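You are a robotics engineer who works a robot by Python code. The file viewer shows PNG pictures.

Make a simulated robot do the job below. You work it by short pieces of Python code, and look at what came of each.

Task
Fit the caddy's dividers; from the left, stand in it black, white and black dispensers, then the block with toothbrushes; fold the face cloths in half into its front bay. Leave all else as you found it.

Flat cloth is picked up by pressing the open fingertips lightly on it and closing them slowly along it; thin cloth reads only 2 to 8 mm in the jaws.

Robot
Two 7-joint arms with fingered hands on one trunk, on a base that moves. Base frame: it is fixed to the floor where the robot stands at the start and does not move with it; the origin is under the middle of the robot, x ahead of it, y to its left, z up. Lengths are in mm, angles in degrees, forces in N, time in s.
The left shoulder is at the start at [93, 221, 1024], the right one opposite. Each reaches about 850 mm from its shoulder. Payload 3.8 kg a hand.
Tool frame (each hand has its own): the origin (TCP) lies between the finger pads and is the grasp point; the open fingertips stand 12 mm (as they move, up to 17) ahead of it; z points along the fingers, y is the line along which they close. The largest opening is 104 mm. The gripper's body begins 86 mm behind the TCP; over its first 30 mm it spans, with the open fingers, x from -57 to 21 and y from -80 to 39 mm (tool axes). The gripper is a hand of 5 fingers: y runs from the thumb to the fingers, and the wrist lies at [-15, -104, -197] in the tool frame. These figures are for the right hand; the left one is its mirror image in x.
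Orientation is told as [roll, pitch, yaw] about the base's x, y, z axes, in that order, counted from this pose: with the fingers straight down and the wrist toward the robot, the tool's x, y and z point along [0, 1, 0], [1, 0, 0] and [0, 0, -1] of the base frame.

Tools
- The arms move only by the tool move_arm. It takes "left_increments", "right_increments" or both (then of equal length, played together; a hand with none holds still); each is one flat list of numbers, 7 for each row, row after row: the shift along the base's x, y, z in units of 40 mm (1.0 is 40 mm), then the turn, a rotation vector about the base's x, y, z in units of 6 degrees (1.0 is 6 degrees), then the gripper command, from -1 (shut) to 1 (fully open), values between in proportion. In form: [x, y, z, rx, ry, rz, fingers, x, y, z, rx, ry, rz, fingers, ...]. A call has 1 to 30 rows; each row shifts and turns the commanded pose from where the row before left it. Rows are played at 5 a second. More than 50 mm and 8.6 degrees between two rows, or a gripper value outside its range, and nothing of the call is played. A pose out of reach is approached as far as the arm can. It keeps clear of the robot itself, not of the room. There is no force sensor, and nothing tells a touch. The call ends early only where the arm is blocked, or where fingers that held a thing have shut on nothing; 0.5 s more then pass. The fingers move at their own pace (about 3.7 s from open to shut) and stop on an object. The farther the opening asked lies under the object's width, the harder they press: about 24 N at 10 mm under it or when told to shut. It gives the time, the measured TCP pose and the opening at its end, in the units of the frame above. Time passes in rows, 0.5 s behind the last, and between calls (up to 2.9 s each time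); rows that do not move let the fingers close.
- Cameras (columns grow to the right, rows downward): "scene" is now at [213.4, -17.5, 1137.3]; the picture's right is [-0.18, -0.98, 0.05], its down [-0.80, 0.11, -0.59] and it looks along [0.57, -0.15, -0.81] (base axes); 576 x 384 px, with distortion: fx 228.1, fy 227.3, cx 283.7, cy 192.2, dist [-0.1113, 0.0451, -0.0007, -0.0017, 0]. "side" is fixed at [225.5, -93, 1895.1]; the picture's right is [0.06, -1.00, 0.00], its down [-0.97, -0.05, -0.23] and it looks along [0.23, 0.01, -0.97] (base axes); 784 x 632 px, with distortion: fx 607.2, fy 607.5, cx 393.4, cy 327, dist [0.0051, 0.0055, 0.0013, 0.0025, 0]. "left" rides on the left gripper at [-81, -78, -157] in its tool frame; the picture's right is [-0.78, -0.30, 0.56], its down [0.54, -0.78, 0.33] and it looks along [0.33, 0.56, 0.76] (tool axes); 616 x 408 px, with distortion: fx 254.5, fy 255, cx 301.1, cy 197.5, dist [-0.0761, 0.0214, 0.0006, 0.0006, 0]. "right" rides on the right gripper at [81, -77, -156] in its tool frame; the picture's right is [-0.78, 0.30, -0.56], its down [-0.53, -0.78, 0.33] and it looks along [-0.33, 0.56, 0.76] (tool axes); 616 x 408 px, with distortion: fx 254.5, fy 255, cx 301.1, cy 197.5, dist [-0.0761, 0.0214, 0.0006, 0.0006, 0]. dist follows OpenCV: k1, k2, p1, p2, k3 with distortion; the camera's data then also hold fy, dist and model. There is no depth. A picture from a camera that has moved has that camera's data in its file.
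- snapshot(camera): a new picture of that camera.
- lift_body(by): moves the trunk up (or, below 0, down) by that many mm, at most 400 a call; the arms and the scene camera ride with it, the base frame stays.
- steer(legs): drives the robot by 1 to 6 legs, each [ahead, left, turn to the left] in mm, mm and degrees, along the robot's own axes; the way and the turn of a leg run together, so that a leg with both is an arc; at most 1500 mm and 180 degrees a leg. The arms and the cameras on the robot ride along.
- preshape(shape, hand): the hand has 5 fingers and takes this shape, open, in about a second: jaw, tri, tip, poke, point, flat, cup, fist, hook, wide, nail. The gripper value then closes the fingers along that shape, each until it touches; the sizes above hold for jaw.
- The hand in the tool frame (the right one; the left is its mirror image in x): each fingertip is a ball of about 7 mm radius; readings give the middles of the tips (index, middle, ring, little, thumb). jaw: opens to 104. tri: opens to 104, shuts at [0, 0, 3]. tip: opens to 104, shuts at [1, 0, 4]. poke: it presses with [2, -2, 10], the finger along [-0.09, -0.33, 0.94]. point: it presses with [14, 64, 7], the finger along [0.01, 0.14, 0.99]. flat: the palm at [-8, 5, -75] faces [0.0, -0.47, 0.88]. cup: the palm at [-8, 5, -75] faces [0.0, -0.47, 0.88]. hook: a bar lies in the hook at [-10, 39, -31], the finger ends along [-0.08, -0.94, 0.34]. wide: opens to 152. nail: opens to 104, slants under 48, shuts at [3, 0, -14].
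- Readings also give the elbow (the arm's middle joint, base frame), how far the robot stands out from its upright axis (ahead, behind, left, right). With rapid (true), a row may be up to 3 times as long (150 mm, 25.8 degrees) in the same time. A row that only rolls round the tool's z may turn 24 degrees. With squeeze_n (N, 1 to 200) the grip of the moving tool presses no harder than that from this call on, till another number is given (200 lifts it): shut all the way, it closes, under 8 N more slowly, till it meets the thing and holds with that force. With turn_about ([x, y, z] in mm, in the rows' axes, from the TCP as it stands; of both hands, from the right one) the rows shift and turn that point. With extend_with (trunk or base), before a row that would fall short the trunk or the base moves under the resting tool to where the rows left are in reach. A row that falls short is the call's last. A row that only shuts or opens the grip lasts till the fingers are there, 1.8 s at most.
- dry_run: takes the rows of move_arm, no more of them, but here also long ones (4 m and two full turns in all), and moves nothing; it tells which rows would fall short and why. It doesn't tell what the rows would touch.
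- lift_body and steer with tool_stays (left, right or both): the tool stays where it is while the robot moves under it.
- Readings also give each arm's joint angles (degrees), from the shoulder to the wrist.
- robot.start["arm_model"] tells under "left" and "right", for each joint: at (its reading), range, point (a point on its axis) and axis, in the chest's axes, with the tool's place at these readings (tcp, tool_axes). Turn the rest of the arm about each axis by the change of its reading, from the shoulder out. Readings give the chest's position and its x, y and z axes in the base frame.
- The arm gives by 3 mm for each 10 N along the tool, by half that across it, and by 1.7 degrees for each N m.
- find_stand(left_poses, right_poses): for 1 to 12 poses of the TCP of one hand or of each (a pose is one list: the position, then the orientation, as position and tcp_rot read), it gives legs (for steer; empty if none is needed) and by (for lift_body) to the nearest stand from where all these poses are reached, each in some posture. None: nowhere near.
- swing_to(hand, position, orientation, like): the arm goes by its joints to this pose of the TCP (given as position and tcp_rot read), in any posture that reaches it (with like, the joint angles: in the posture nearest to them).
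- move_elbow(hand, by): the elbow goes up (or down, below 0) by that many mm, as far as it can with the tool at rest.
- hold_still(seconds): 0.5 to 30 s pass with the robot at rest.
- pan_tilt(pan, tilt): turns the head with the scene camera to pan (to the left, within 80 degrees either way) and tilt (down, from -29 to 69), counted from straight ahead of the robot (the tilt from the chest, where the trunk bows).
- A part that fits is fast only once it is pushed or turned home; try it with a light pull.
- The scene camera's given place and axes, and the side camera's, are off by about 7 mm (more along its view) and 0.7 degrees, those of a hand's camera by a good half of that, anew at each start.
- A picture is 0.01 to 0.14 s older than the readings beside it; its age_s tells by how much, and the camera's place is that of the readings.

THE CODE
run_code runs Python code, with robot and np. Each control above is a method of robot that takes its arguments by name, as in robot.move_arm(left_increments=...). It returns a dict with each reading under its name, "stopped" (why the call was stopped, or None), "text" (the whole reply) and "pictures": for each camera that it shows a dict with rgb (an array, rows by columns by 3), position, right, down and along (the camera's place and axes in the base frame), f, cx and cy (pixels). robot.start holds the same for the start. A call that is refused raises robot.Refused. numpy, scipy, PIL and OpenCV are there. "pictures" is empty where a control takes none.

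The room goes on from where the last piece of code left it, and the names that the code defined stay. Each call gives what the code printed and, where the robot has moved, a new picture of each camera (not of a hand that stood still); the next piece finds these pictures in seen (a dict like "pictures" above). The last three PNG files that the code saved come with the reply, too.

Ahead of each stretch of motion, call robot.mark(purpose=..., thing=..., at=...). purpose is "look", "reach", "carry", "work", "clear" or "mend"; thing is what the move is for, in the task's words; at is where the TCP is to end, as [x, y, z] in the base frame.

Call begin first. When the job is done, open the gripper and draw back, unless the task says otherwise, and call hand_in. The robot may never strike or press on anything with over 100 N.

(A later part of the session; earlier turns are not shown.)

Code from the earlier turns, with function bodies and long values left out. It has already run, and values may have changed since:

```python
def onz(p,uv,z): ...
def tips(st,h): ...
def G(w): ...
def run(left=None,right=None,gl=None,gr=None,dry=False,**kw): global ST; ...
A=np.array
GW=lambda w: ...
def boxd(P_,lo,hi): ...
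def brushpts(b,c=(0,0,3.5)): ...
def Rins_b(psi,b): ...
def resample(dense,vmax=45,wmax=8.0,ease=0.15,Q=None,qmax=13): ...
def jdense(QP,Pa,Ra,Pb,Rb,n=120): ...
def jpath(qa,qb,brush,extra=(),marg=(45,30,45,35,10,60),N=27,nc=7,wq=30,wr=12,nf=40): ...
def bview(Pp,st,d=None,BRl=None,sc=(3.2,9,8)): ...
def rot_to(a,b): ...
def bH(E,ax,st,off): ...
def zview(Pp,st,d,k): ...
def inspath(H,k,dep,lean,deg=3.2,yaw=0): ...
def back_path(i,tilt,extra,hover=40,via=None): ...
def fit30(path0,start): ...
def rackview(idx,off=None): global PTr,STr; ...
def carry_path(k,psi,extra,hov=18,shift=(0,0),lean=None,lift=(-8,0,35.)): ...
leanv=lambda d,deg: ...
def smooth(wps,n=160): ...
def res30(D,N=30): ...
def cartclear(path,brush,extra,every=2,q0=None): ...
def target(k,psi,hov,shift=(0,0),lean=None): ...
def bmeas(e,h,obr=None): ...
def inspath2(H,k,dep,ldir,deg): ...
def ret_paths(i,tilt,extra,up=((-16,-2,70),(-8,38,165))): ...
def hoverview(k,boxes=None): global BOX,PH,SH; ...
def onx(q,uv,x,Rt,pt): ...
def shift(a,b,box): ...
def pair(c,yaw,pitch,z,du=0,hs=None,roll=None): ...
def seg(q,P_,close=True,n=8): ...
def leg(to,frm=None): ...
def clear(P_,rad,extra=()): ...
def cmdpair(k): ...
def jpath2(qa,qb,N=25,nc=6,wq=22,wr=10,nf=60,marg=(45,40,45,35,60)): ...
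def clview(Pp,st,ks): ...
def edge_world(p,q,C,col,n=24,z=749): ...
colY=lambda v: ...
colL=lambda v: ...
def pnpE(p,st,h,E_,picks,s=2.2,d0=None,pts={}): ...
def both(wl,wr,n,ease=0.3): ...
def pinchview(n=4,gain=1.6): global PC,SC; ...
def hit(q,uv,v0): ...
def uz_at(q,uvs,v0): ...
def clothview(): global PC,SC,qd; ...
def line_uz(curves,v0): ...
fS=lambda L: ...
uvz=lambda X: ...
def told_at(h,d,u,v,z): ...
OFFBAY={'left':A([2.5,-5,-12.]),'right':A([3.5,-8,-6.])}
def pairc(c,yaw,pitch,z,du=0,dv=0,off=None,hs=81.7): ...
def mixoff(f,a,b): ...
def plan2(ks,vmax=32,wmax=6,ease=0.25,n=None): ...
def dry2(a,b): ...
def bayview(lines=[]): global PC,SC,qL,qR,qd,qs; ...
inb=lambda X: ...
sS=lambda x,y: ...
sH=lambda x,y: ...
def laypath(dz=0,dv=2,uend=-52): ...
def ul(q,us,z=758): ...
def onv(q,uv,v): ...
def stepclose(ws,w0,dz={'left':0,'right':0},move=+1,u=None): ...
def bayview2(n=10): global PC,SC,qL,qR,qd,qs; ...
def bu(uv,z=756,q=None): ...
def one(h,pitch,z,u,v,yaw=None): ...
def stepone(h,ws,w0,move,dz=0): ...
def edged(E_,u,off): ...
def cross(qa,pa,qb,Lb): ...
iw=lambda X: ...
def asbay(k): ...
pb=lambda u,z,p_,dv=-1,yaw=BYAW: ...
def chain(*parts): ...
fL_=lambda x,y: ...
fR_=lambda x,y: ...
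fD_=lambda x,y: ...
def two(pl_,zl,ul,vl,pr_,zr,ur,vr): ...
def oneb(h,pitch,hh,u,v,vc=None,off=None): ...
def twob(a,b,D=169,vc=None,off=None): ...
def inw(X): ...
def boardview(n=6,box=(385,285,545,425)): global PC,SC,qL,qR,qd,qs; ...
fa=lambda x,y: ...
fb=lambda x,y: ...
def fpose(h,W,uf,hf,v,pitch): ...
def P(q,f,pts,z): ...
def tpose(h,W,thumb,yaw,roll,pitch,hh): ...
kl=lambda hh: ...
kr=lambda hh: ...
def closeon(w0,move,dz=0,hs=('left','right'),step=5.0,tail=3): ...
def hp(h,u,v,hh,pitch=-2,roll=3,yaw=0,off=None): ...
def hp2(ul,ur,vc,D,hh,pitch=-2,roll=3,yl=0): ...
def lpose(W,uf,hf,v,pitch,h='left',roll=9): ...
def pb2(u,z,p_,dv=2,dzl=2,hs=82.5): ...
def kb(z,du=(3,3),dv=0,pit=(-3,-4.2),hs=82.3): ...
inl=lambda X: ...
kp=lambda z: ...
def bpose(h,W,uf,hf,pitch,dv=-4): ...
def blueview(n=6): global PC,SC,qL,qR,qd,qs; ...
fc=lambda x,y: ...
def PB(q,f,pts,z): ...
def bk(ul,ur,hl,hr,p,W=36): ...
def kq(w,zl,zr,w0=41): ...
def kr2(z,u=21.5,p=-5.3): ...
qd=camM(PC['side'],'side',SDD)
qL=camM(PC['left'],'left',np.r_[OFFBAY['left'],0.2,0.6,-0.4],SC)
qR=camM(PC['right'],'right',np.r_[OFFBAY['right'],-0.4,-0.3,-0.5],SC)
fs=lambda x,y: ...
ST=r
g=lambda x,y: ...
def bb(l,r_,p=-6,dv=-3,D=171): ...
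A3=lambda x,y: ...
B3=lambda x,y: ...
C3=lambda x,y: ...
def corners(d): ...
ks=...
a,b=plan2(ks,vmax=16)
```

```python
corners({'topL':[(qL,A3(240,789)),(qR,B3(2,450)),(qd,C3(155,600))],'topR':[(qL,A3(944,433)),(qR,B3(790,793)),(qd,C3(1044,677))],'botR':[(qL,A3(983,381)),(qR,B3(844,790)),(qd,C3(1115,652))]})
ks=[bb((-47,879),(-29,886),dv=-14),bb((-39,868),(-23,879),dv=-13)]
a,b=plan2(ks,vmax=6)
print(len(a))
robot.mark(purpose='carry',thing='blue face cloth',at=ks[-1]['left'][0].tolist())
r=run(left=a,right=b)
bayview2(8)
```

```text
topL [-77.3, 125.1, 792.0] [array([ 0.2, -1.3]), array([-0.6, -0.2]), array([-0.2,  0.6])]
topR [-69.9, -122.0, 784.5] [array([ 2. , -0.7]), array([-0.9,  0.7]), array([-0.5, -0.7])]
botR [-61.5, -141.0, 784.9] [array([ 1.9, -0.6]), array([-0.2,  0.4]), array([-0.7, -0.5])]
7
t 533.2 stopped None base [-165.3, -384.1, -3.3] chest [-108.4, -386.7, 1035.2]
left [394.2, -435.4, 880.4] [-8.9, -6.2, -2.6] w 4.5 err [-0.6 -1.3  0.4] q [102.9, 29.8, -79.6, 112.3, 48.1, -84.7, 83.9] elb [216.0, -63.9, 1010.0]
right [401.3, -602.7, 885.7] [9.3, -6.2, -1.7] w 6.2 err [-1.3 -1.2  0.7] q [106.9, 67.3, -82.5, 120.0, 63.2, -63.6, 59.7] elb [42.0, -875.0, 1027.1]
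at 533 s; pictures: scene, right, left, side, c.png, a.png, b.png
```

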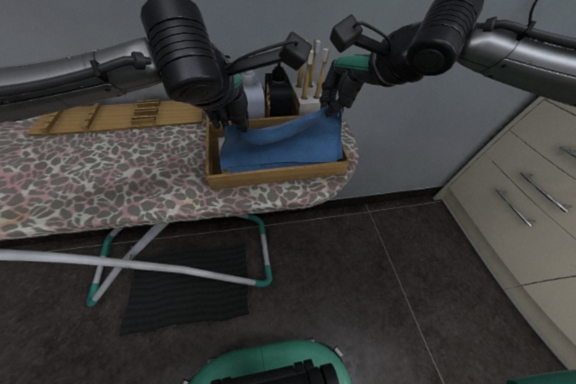

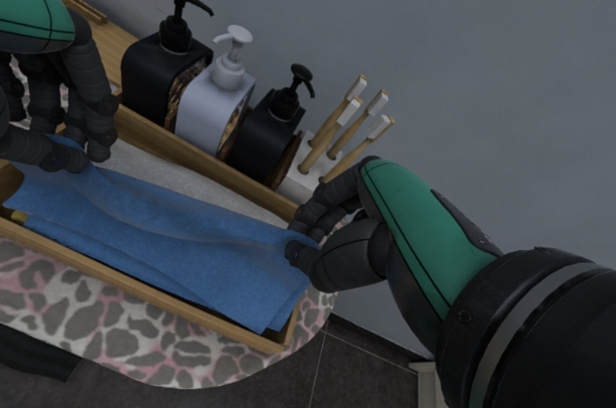

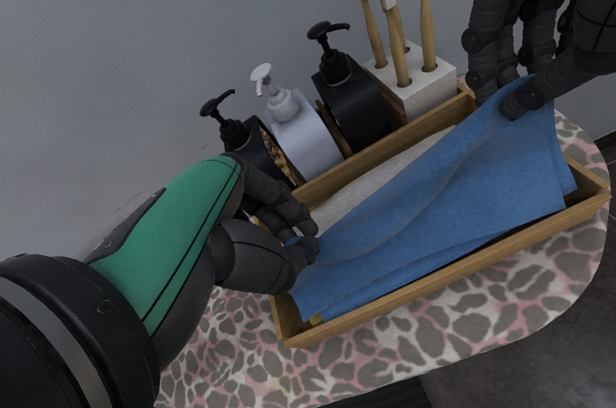

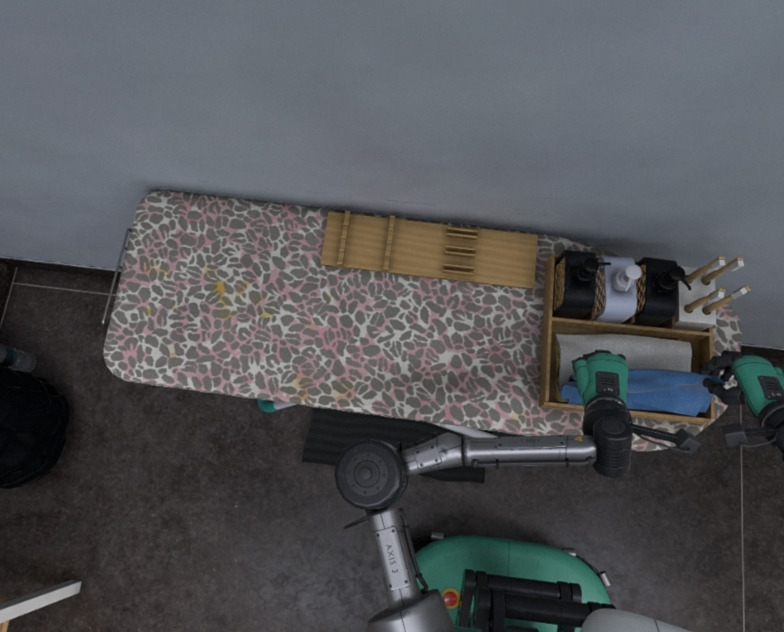

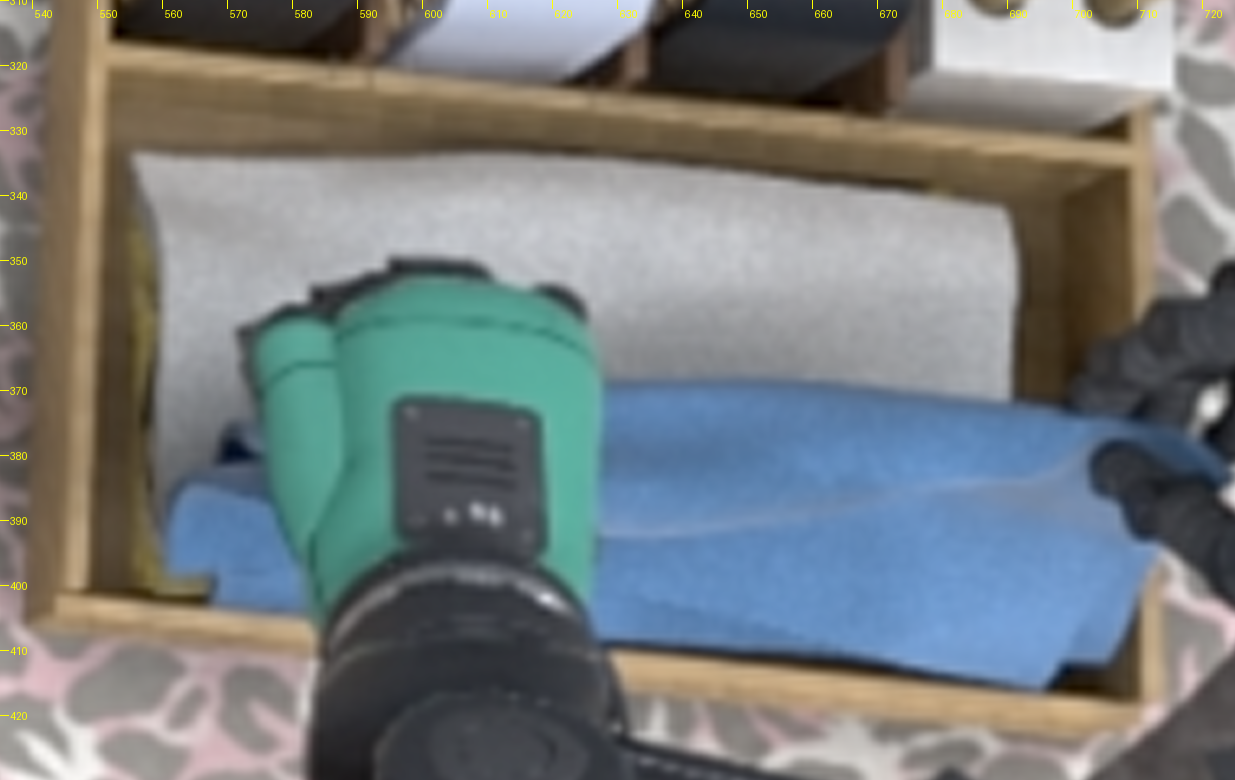

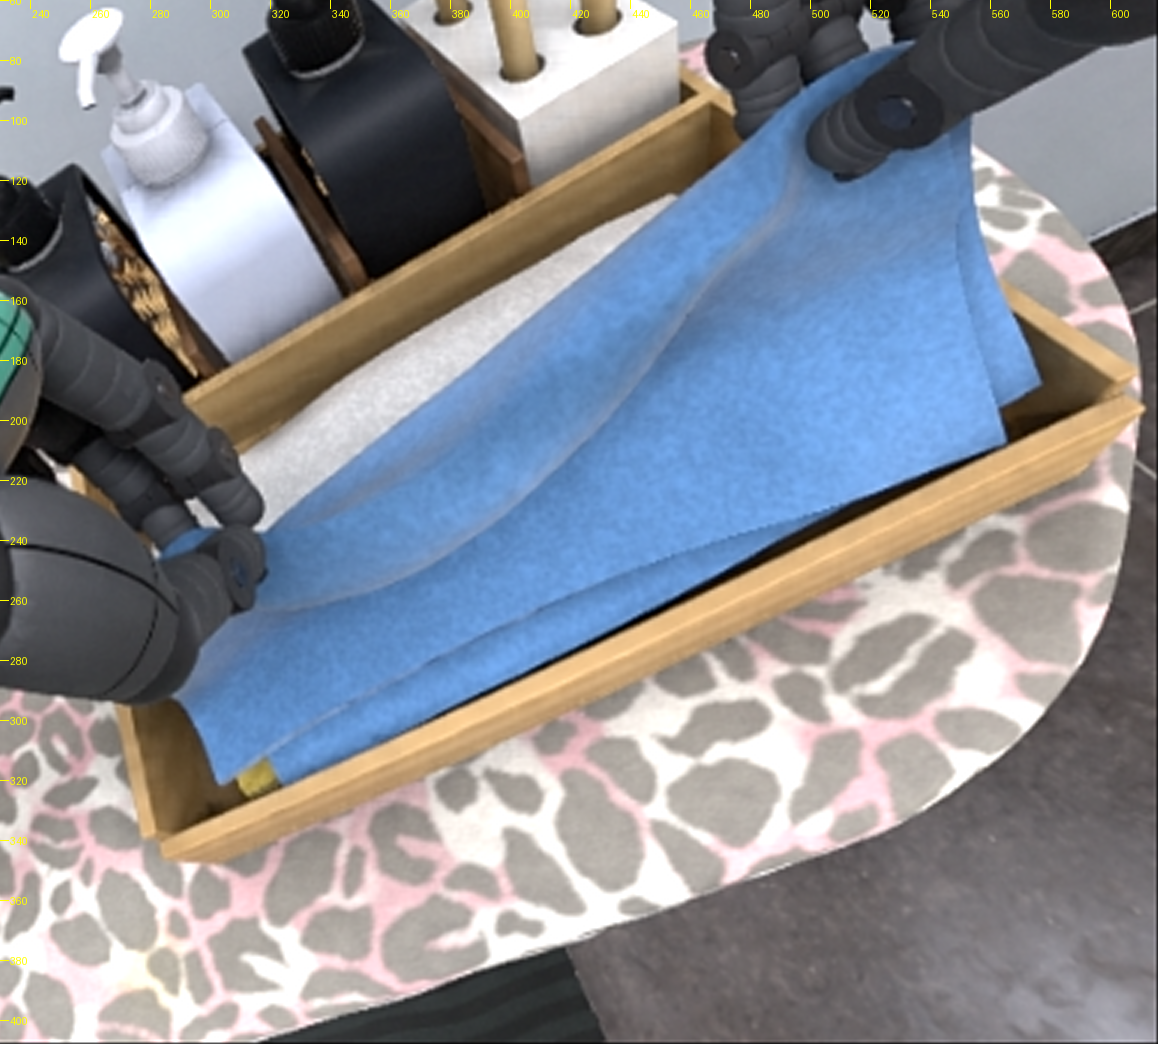

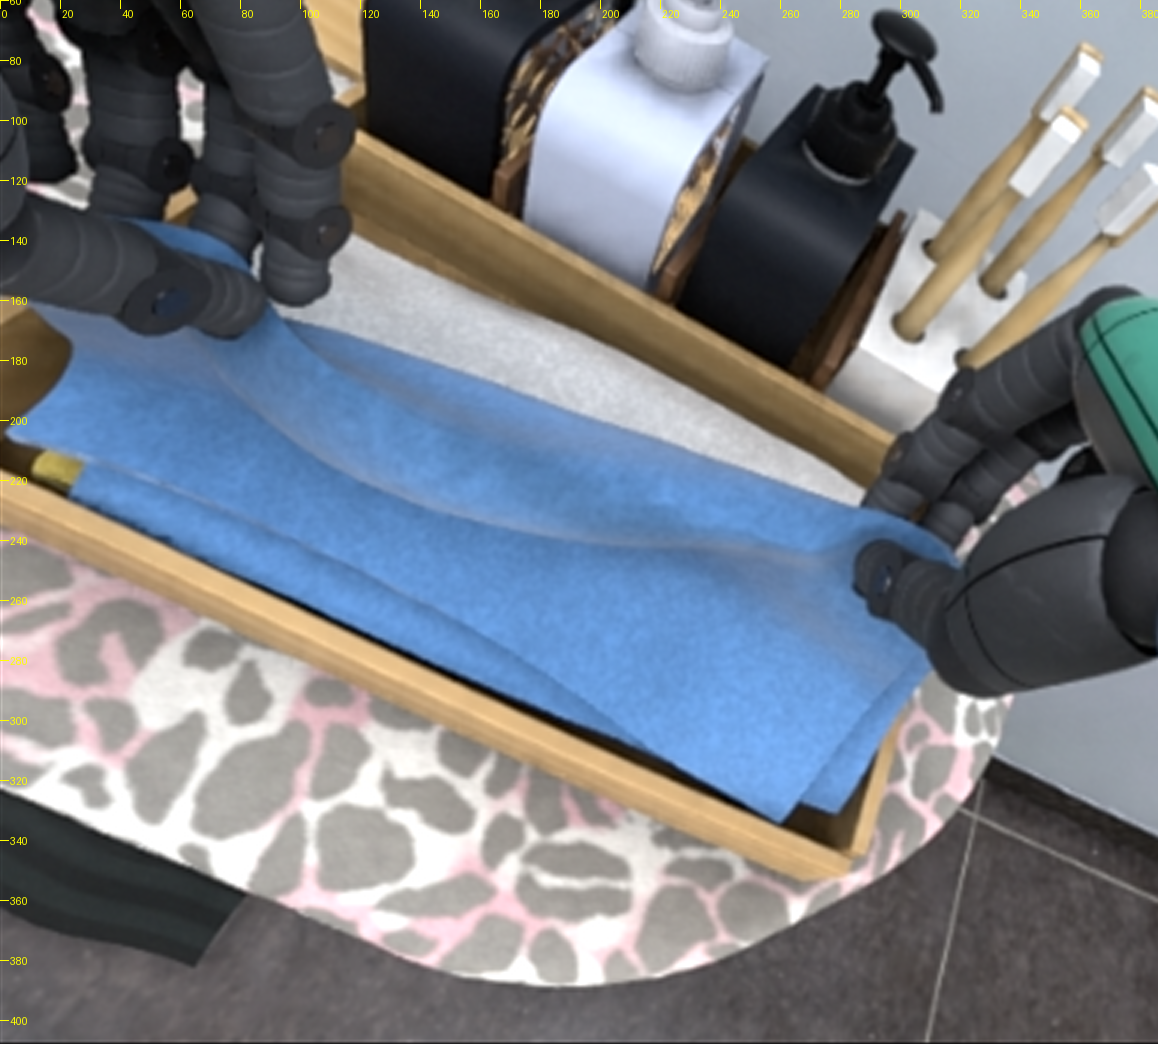

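```python
corners({'topL':[(qL,A3(219,786)),(qR,B3(4,436)),(qd,C3(166,573))],'topR':[(qL,A3(1005,443)),(qR,B3(781,823)),(qd,C3(1046,691))],'botR':[(qL,A3(1042,383)),(qR,B3(836,813)),(qd,C3(1107,664))]})
ks=[bb((-22,850),(-8,860),dv=-12),bb((-5,828),(9,833),dv=-11),bb((11,803),(23,804),dv=-10)]
a,b=plan2(ks,vmax=15)
print(len(a))
robot.mark(purpose='carry',thing='blue face cloth',at=ks[-1]['left'][0].tolist())
r=run(left=a,right=b)
bayview2(8)
```

```text
topL [-68.4, 121.2, 787.7] [array([ 0.6, -1. ]), array([-1. , -0.5]), array([-0.2,  0.3])]
topR [-73.4, -124.3, 778.8] [array([ 2.5, -0.7]), array([-0.1,  0.5]), array([-1. , -0.6])]
botR [-64.5, -140.3, 782.2] [array([ 1.9, -0.3]), array([-0.1,  0.4]), array([-0.6, -0.5])]
9
t 535.4 stopped None base [-165.3, -384.1, -3.3] chest [-108.3, -386.7, 1034.9]
left [444.6, -433.4, 814.8] [-8.9, -6.2, -2.6] w 4.5 err [-0.3 -0.5 -0.2] q [97.5, 28.3, -84.0, 102.0, 41.9, -74.3, 80.9] elb [216.0, -71.0, 981.9]
right [447.5, -601.5, 810.2] [9.4, -6.2, -1.6] w 6.2 err [-1.2 -0.7  0.2] q [98.7, 60.5, -85.7, 109.5, 54.7, -54.7, 60.1] elb [71.2, -859.0, 1001.1]
at 535 s; pictures: scene, right, left, side, c.png, a.png, b.png
```

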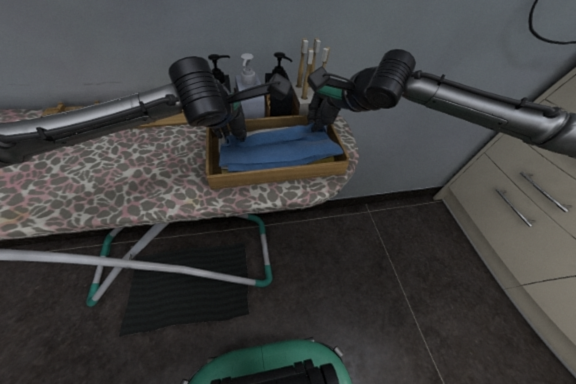

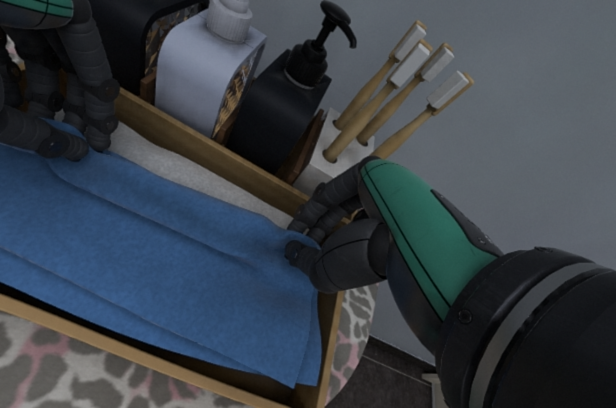

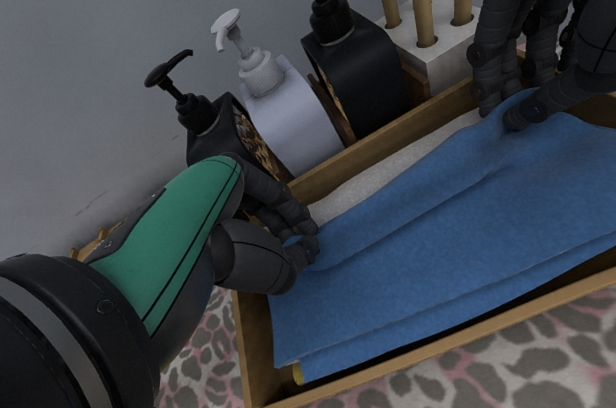

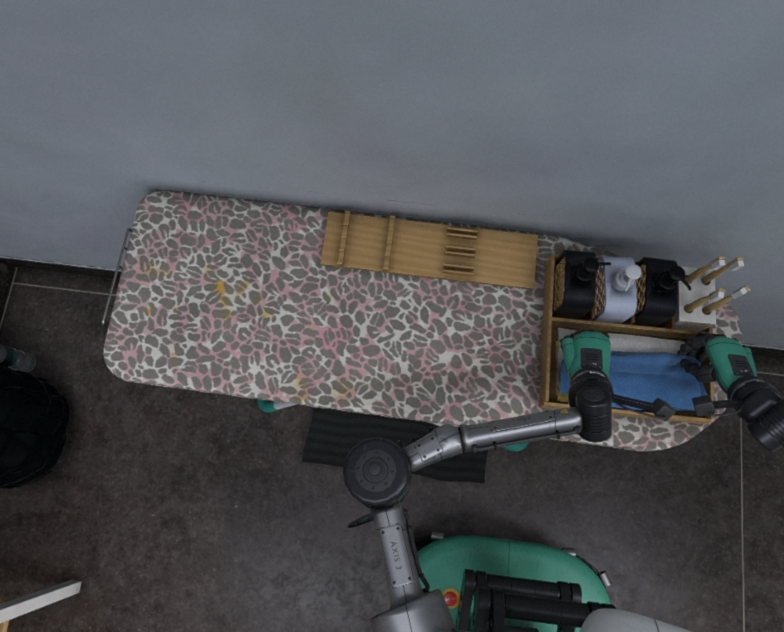

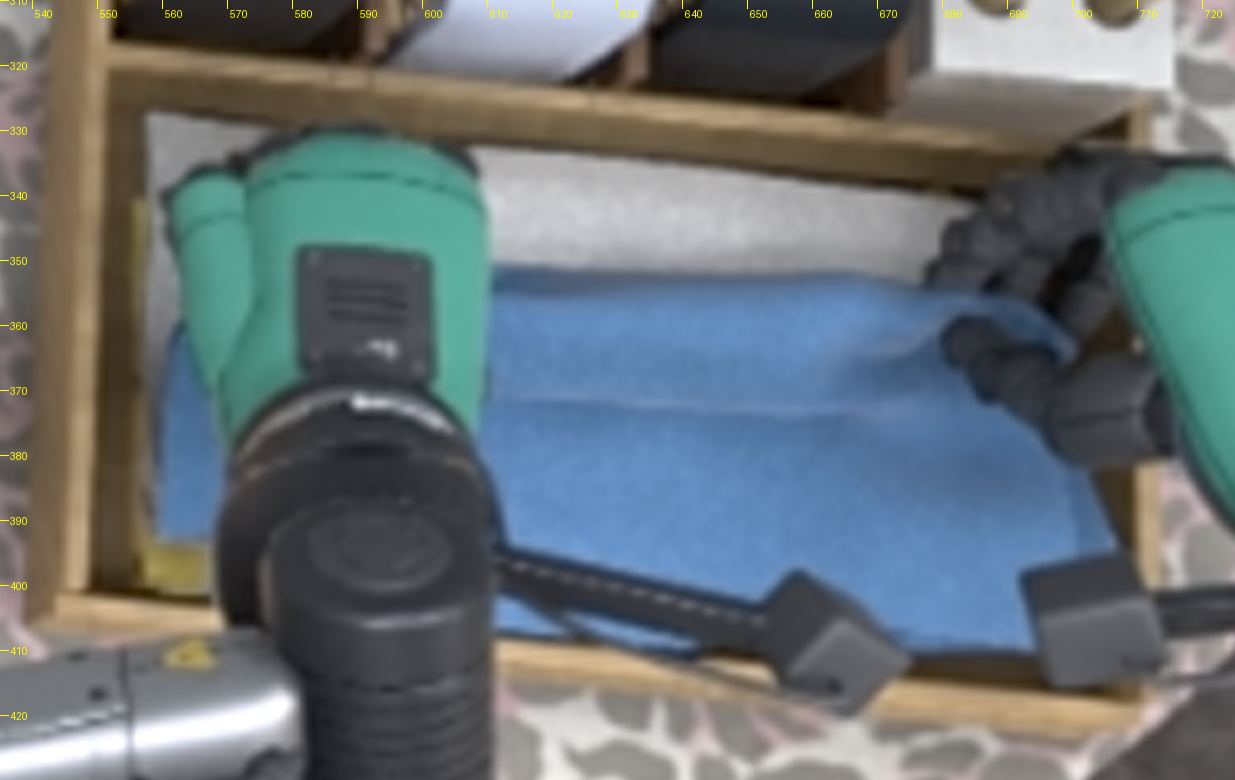

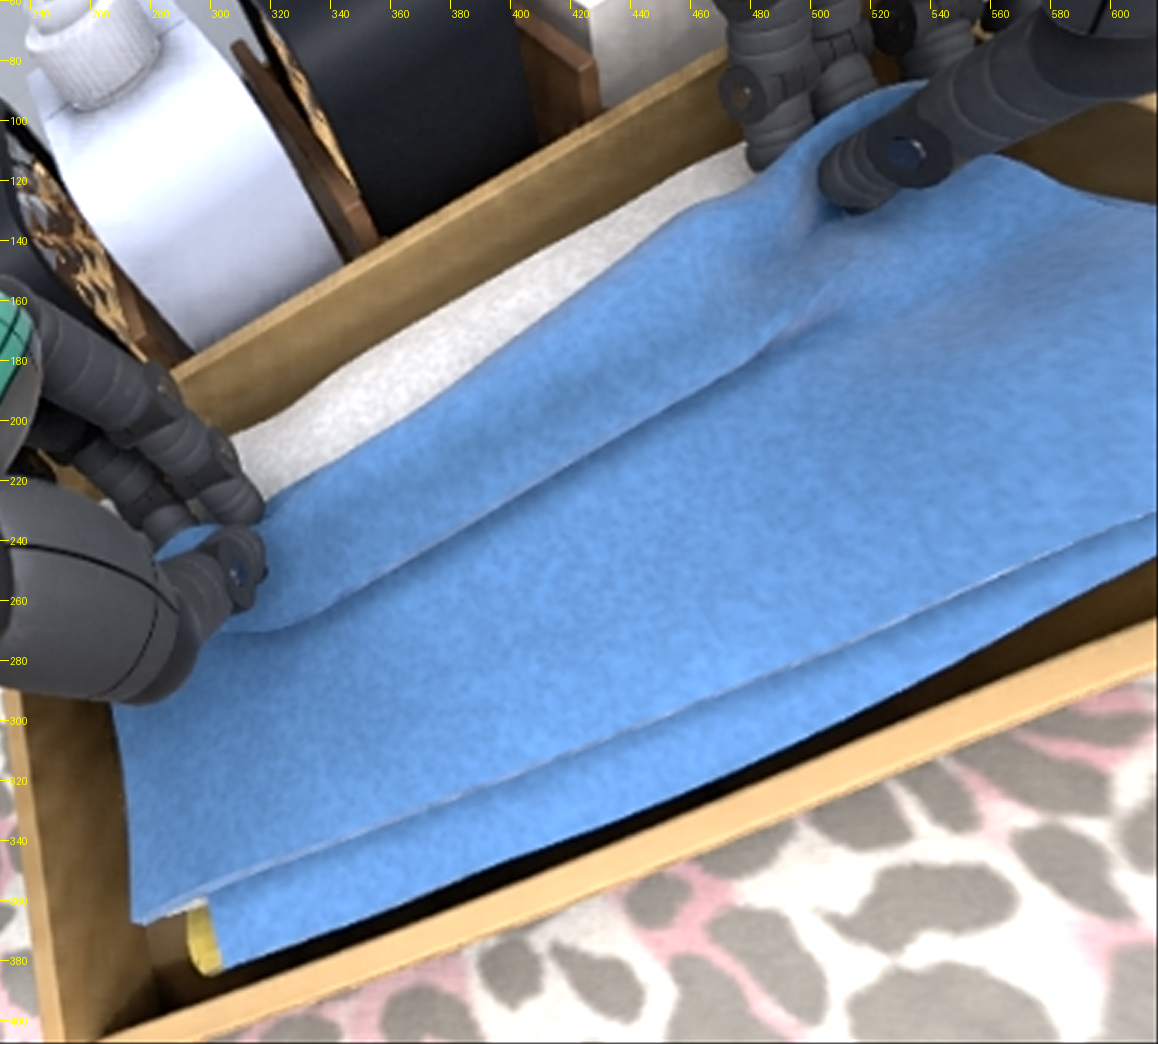

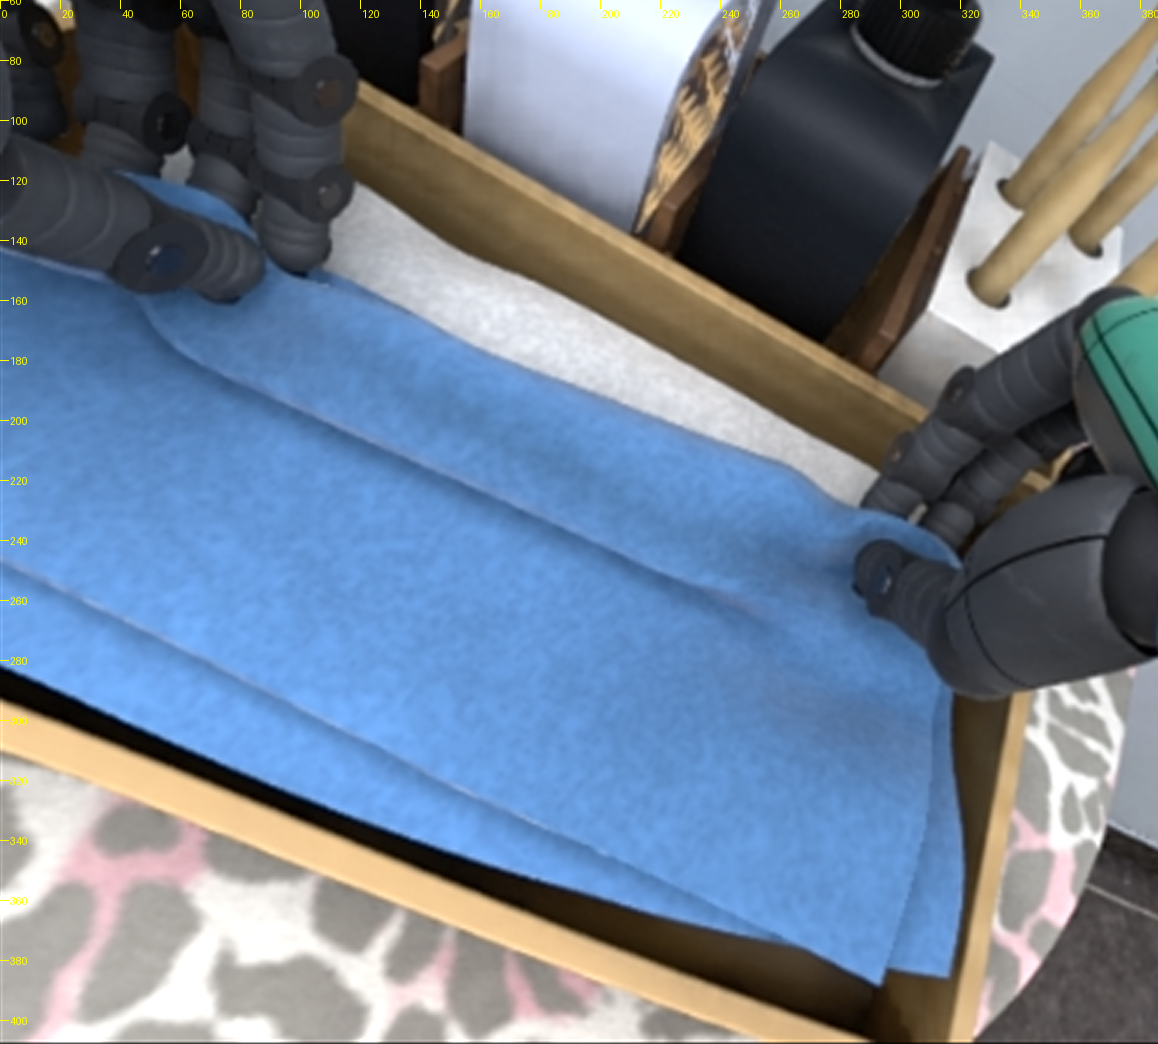

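```python
corners({'topL':[(qL,A3(134,921)),(qd,C3(158,541))]})
print(inb(onz(qL,A(A3(221,969)),778)))
ks=[bb((13,809),(24,808),dv=-10),bb((25,809),(30,807),dv=-10)]
a,b=plan2(ks,vmax=5)
print(len(a))
robot.mark(purpose='work',thing='blue face cloth',at=ks[-1]['left'][0].tolist())
r=run(left=a,right=b)
bayview2(8)
```

```text
topL [-58.2, 124.1, 790.4] [array([0.5, 2. ]), array([ 0.1, -0.7])]
[-70.4, 112.1, 778.0]
6
t 537.2 stopped None base [-165.3, -384.1, -3.3] chest [-108.2, -386.8, 1034.9]
left [458.5, -434.4, 821.1] [-8.9, -6.2, -2.6] w 4.5 err [-0.4 -1.1  0.1] q [98.0, 27.3, -83.1, 98.8, 43.0, -73.4, 78.7] elb [217.9, -76.0, 983.9]
right [454.7, -602.1, 813.5] [9.4, -6.2, -1.6] w 6.2 err [-1.  -0.8  0.5] q [98.9, 59.6, -85.3, 107.9, 55.5, -54.8, 59.1] elb [75.1, -856.0, 1001.1]
at 537 s; pictures: scene, right, left, side, c.png, a.png, b.png
```

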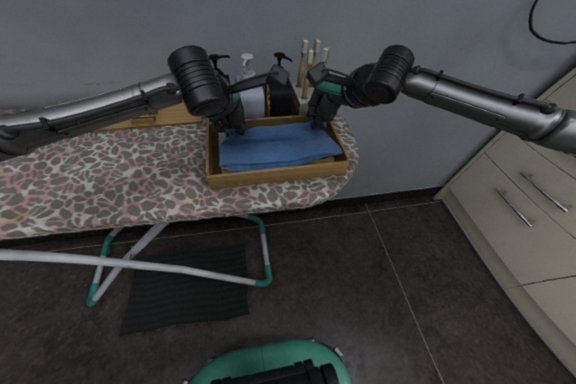

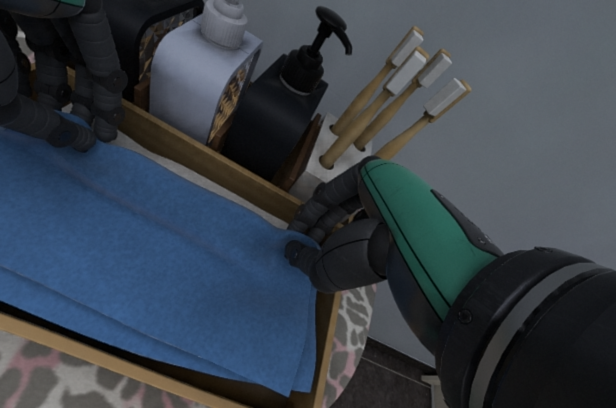

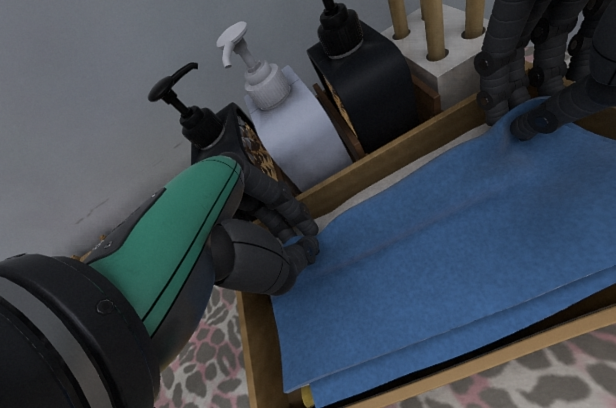

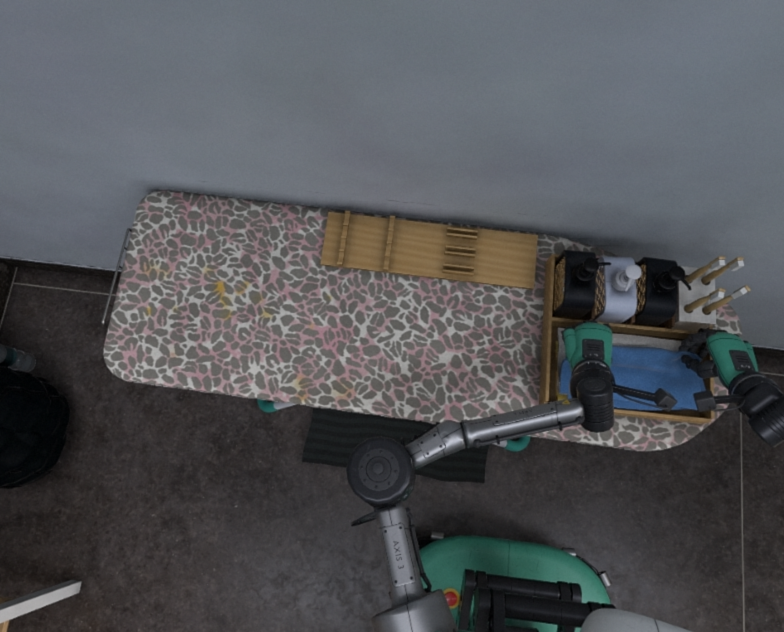

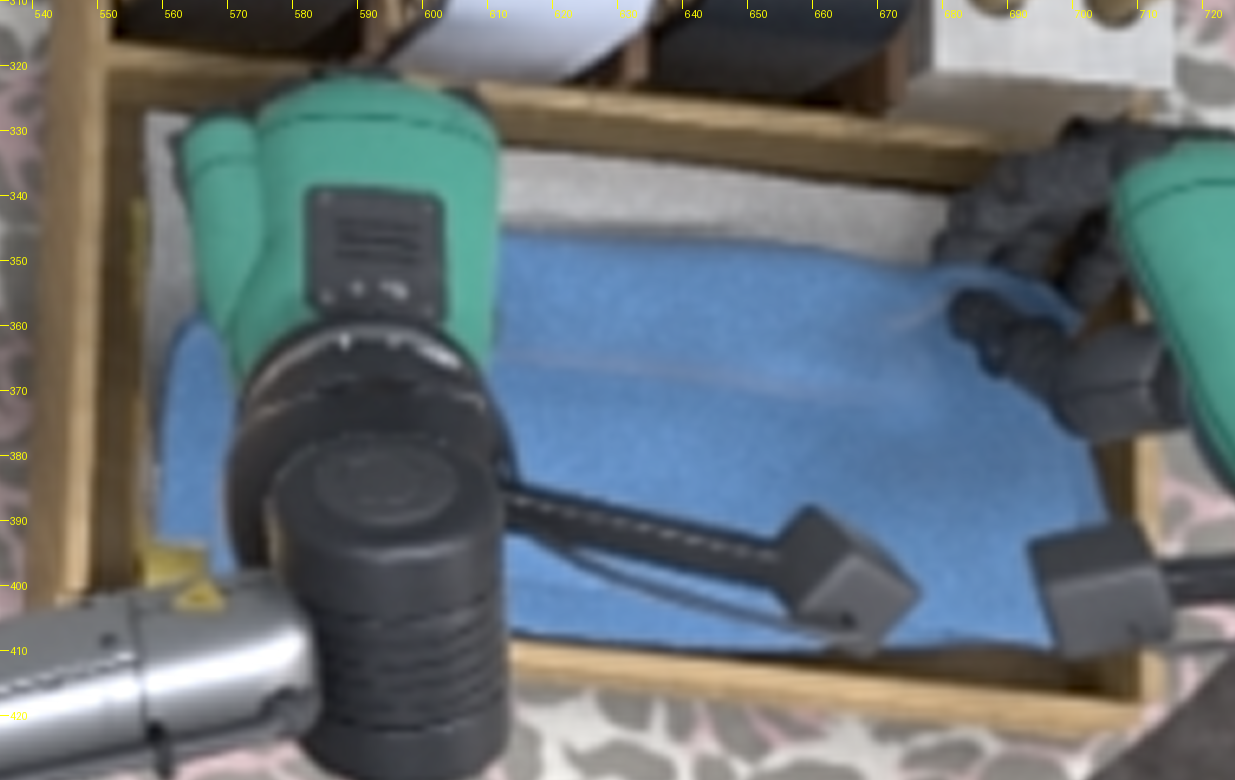

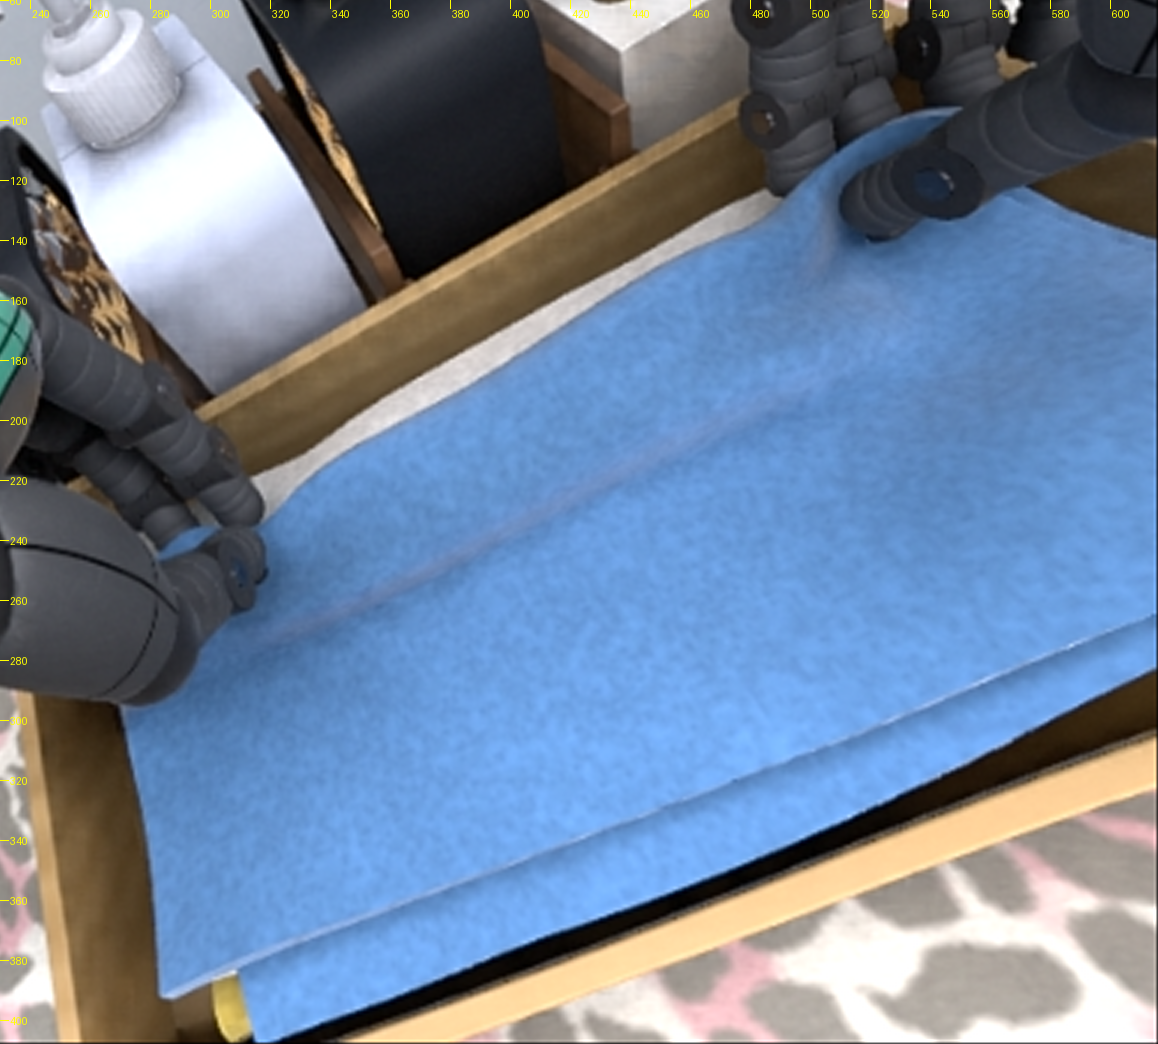

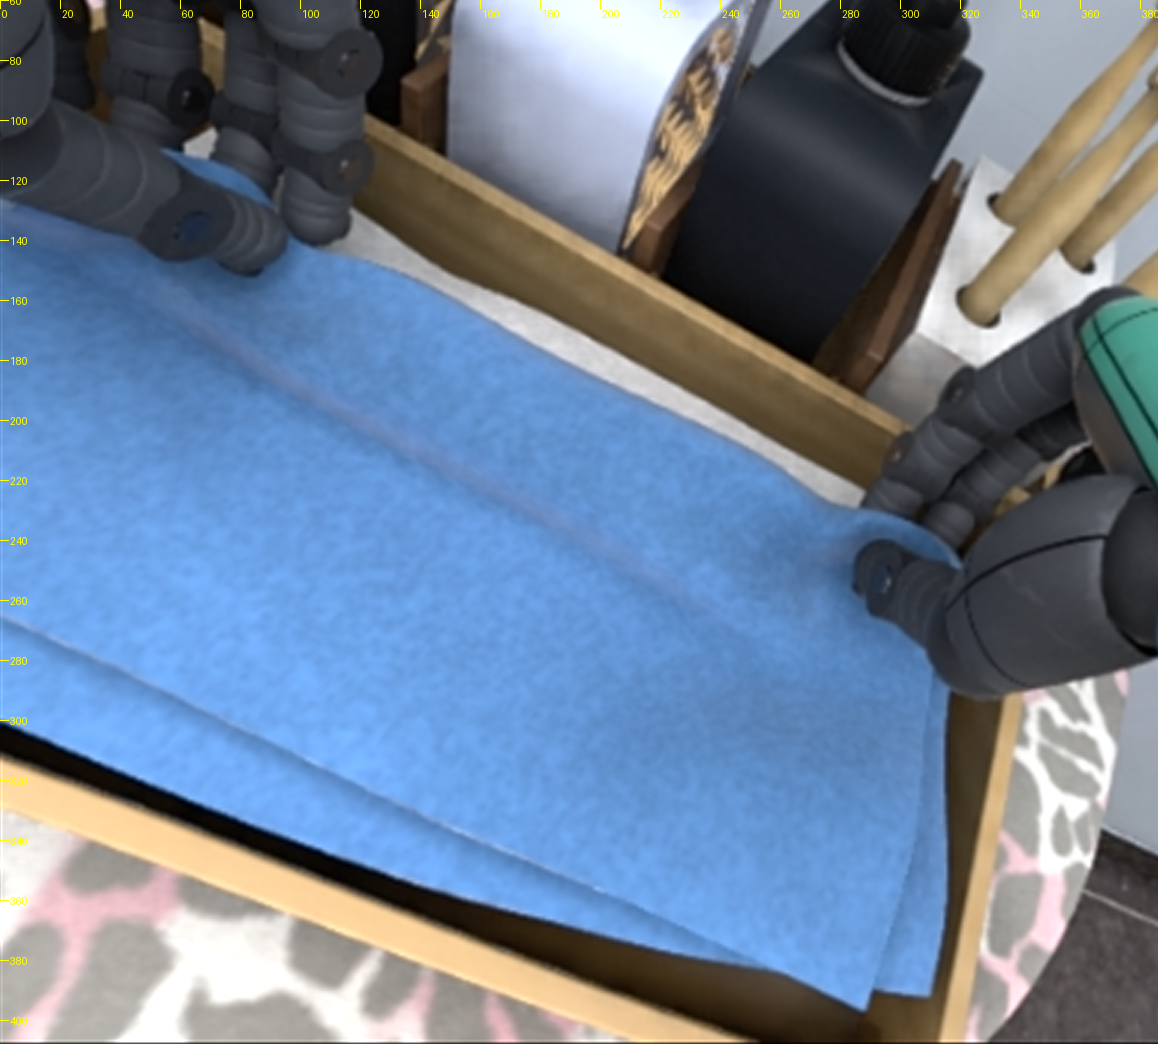

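```python
ks=[bb((36,807),(40,806),dv=-10)]
a,b=plan2(ks,n=5)
W=[9,13,17,20,22]
robot.mark(purpose='clear',thing='blue face cloth',at=ks[-1]['left'][0].tolist())
r=run(left=a,right=b,gl=[G(w) for w in W],gr=[GW(w+1) for w in W])
bayview2(8)
for h in ('left','right'): print(h,[inb(t+OFFBAY[h]) for t in tips(ST,h)])
```

```text
t 538.4 stopped None base [-165.3, -384.1, -3.3] chest [-108.4, -386.8, 1035.5]
left [469.7, -434.5, 819.0] [-8.9, -6.2, -2.6] w 20.9 err [-0.2 -0.8  0. ] q [98.6, 26.5, -84.0, 96.1, 43.7, -71.6, 77.8] elb [218.9, -80.0, 987.1]
right [464.6, -602.3, 812.1] [9.3, -6.2, -1.6] w 21.8 err [-1.1 -0.6  0.1] q [98.7, 58.0, -85.2, 105.3, 55.9, -54.2, 58.0] elb [80.9, -852.0, 1001.1]
left [[54.1, 67.8, 805.9], [54.7, 85.6, 802.7], [55.4, 101.8, 804.1], [55.2, 117.7, 814.7], [17.6, 74.0, 802.0]]
right [[56.9, -89.6, 805.3], [58.3, -106.0, 802.2], [58.4, -122.7, 803.7], [59.4, -139.5, 813.5], [21.1, -96.0, 801.3]]
at 538 s; pictures: scene, right, left, side, c.png, a.png, b.png
```

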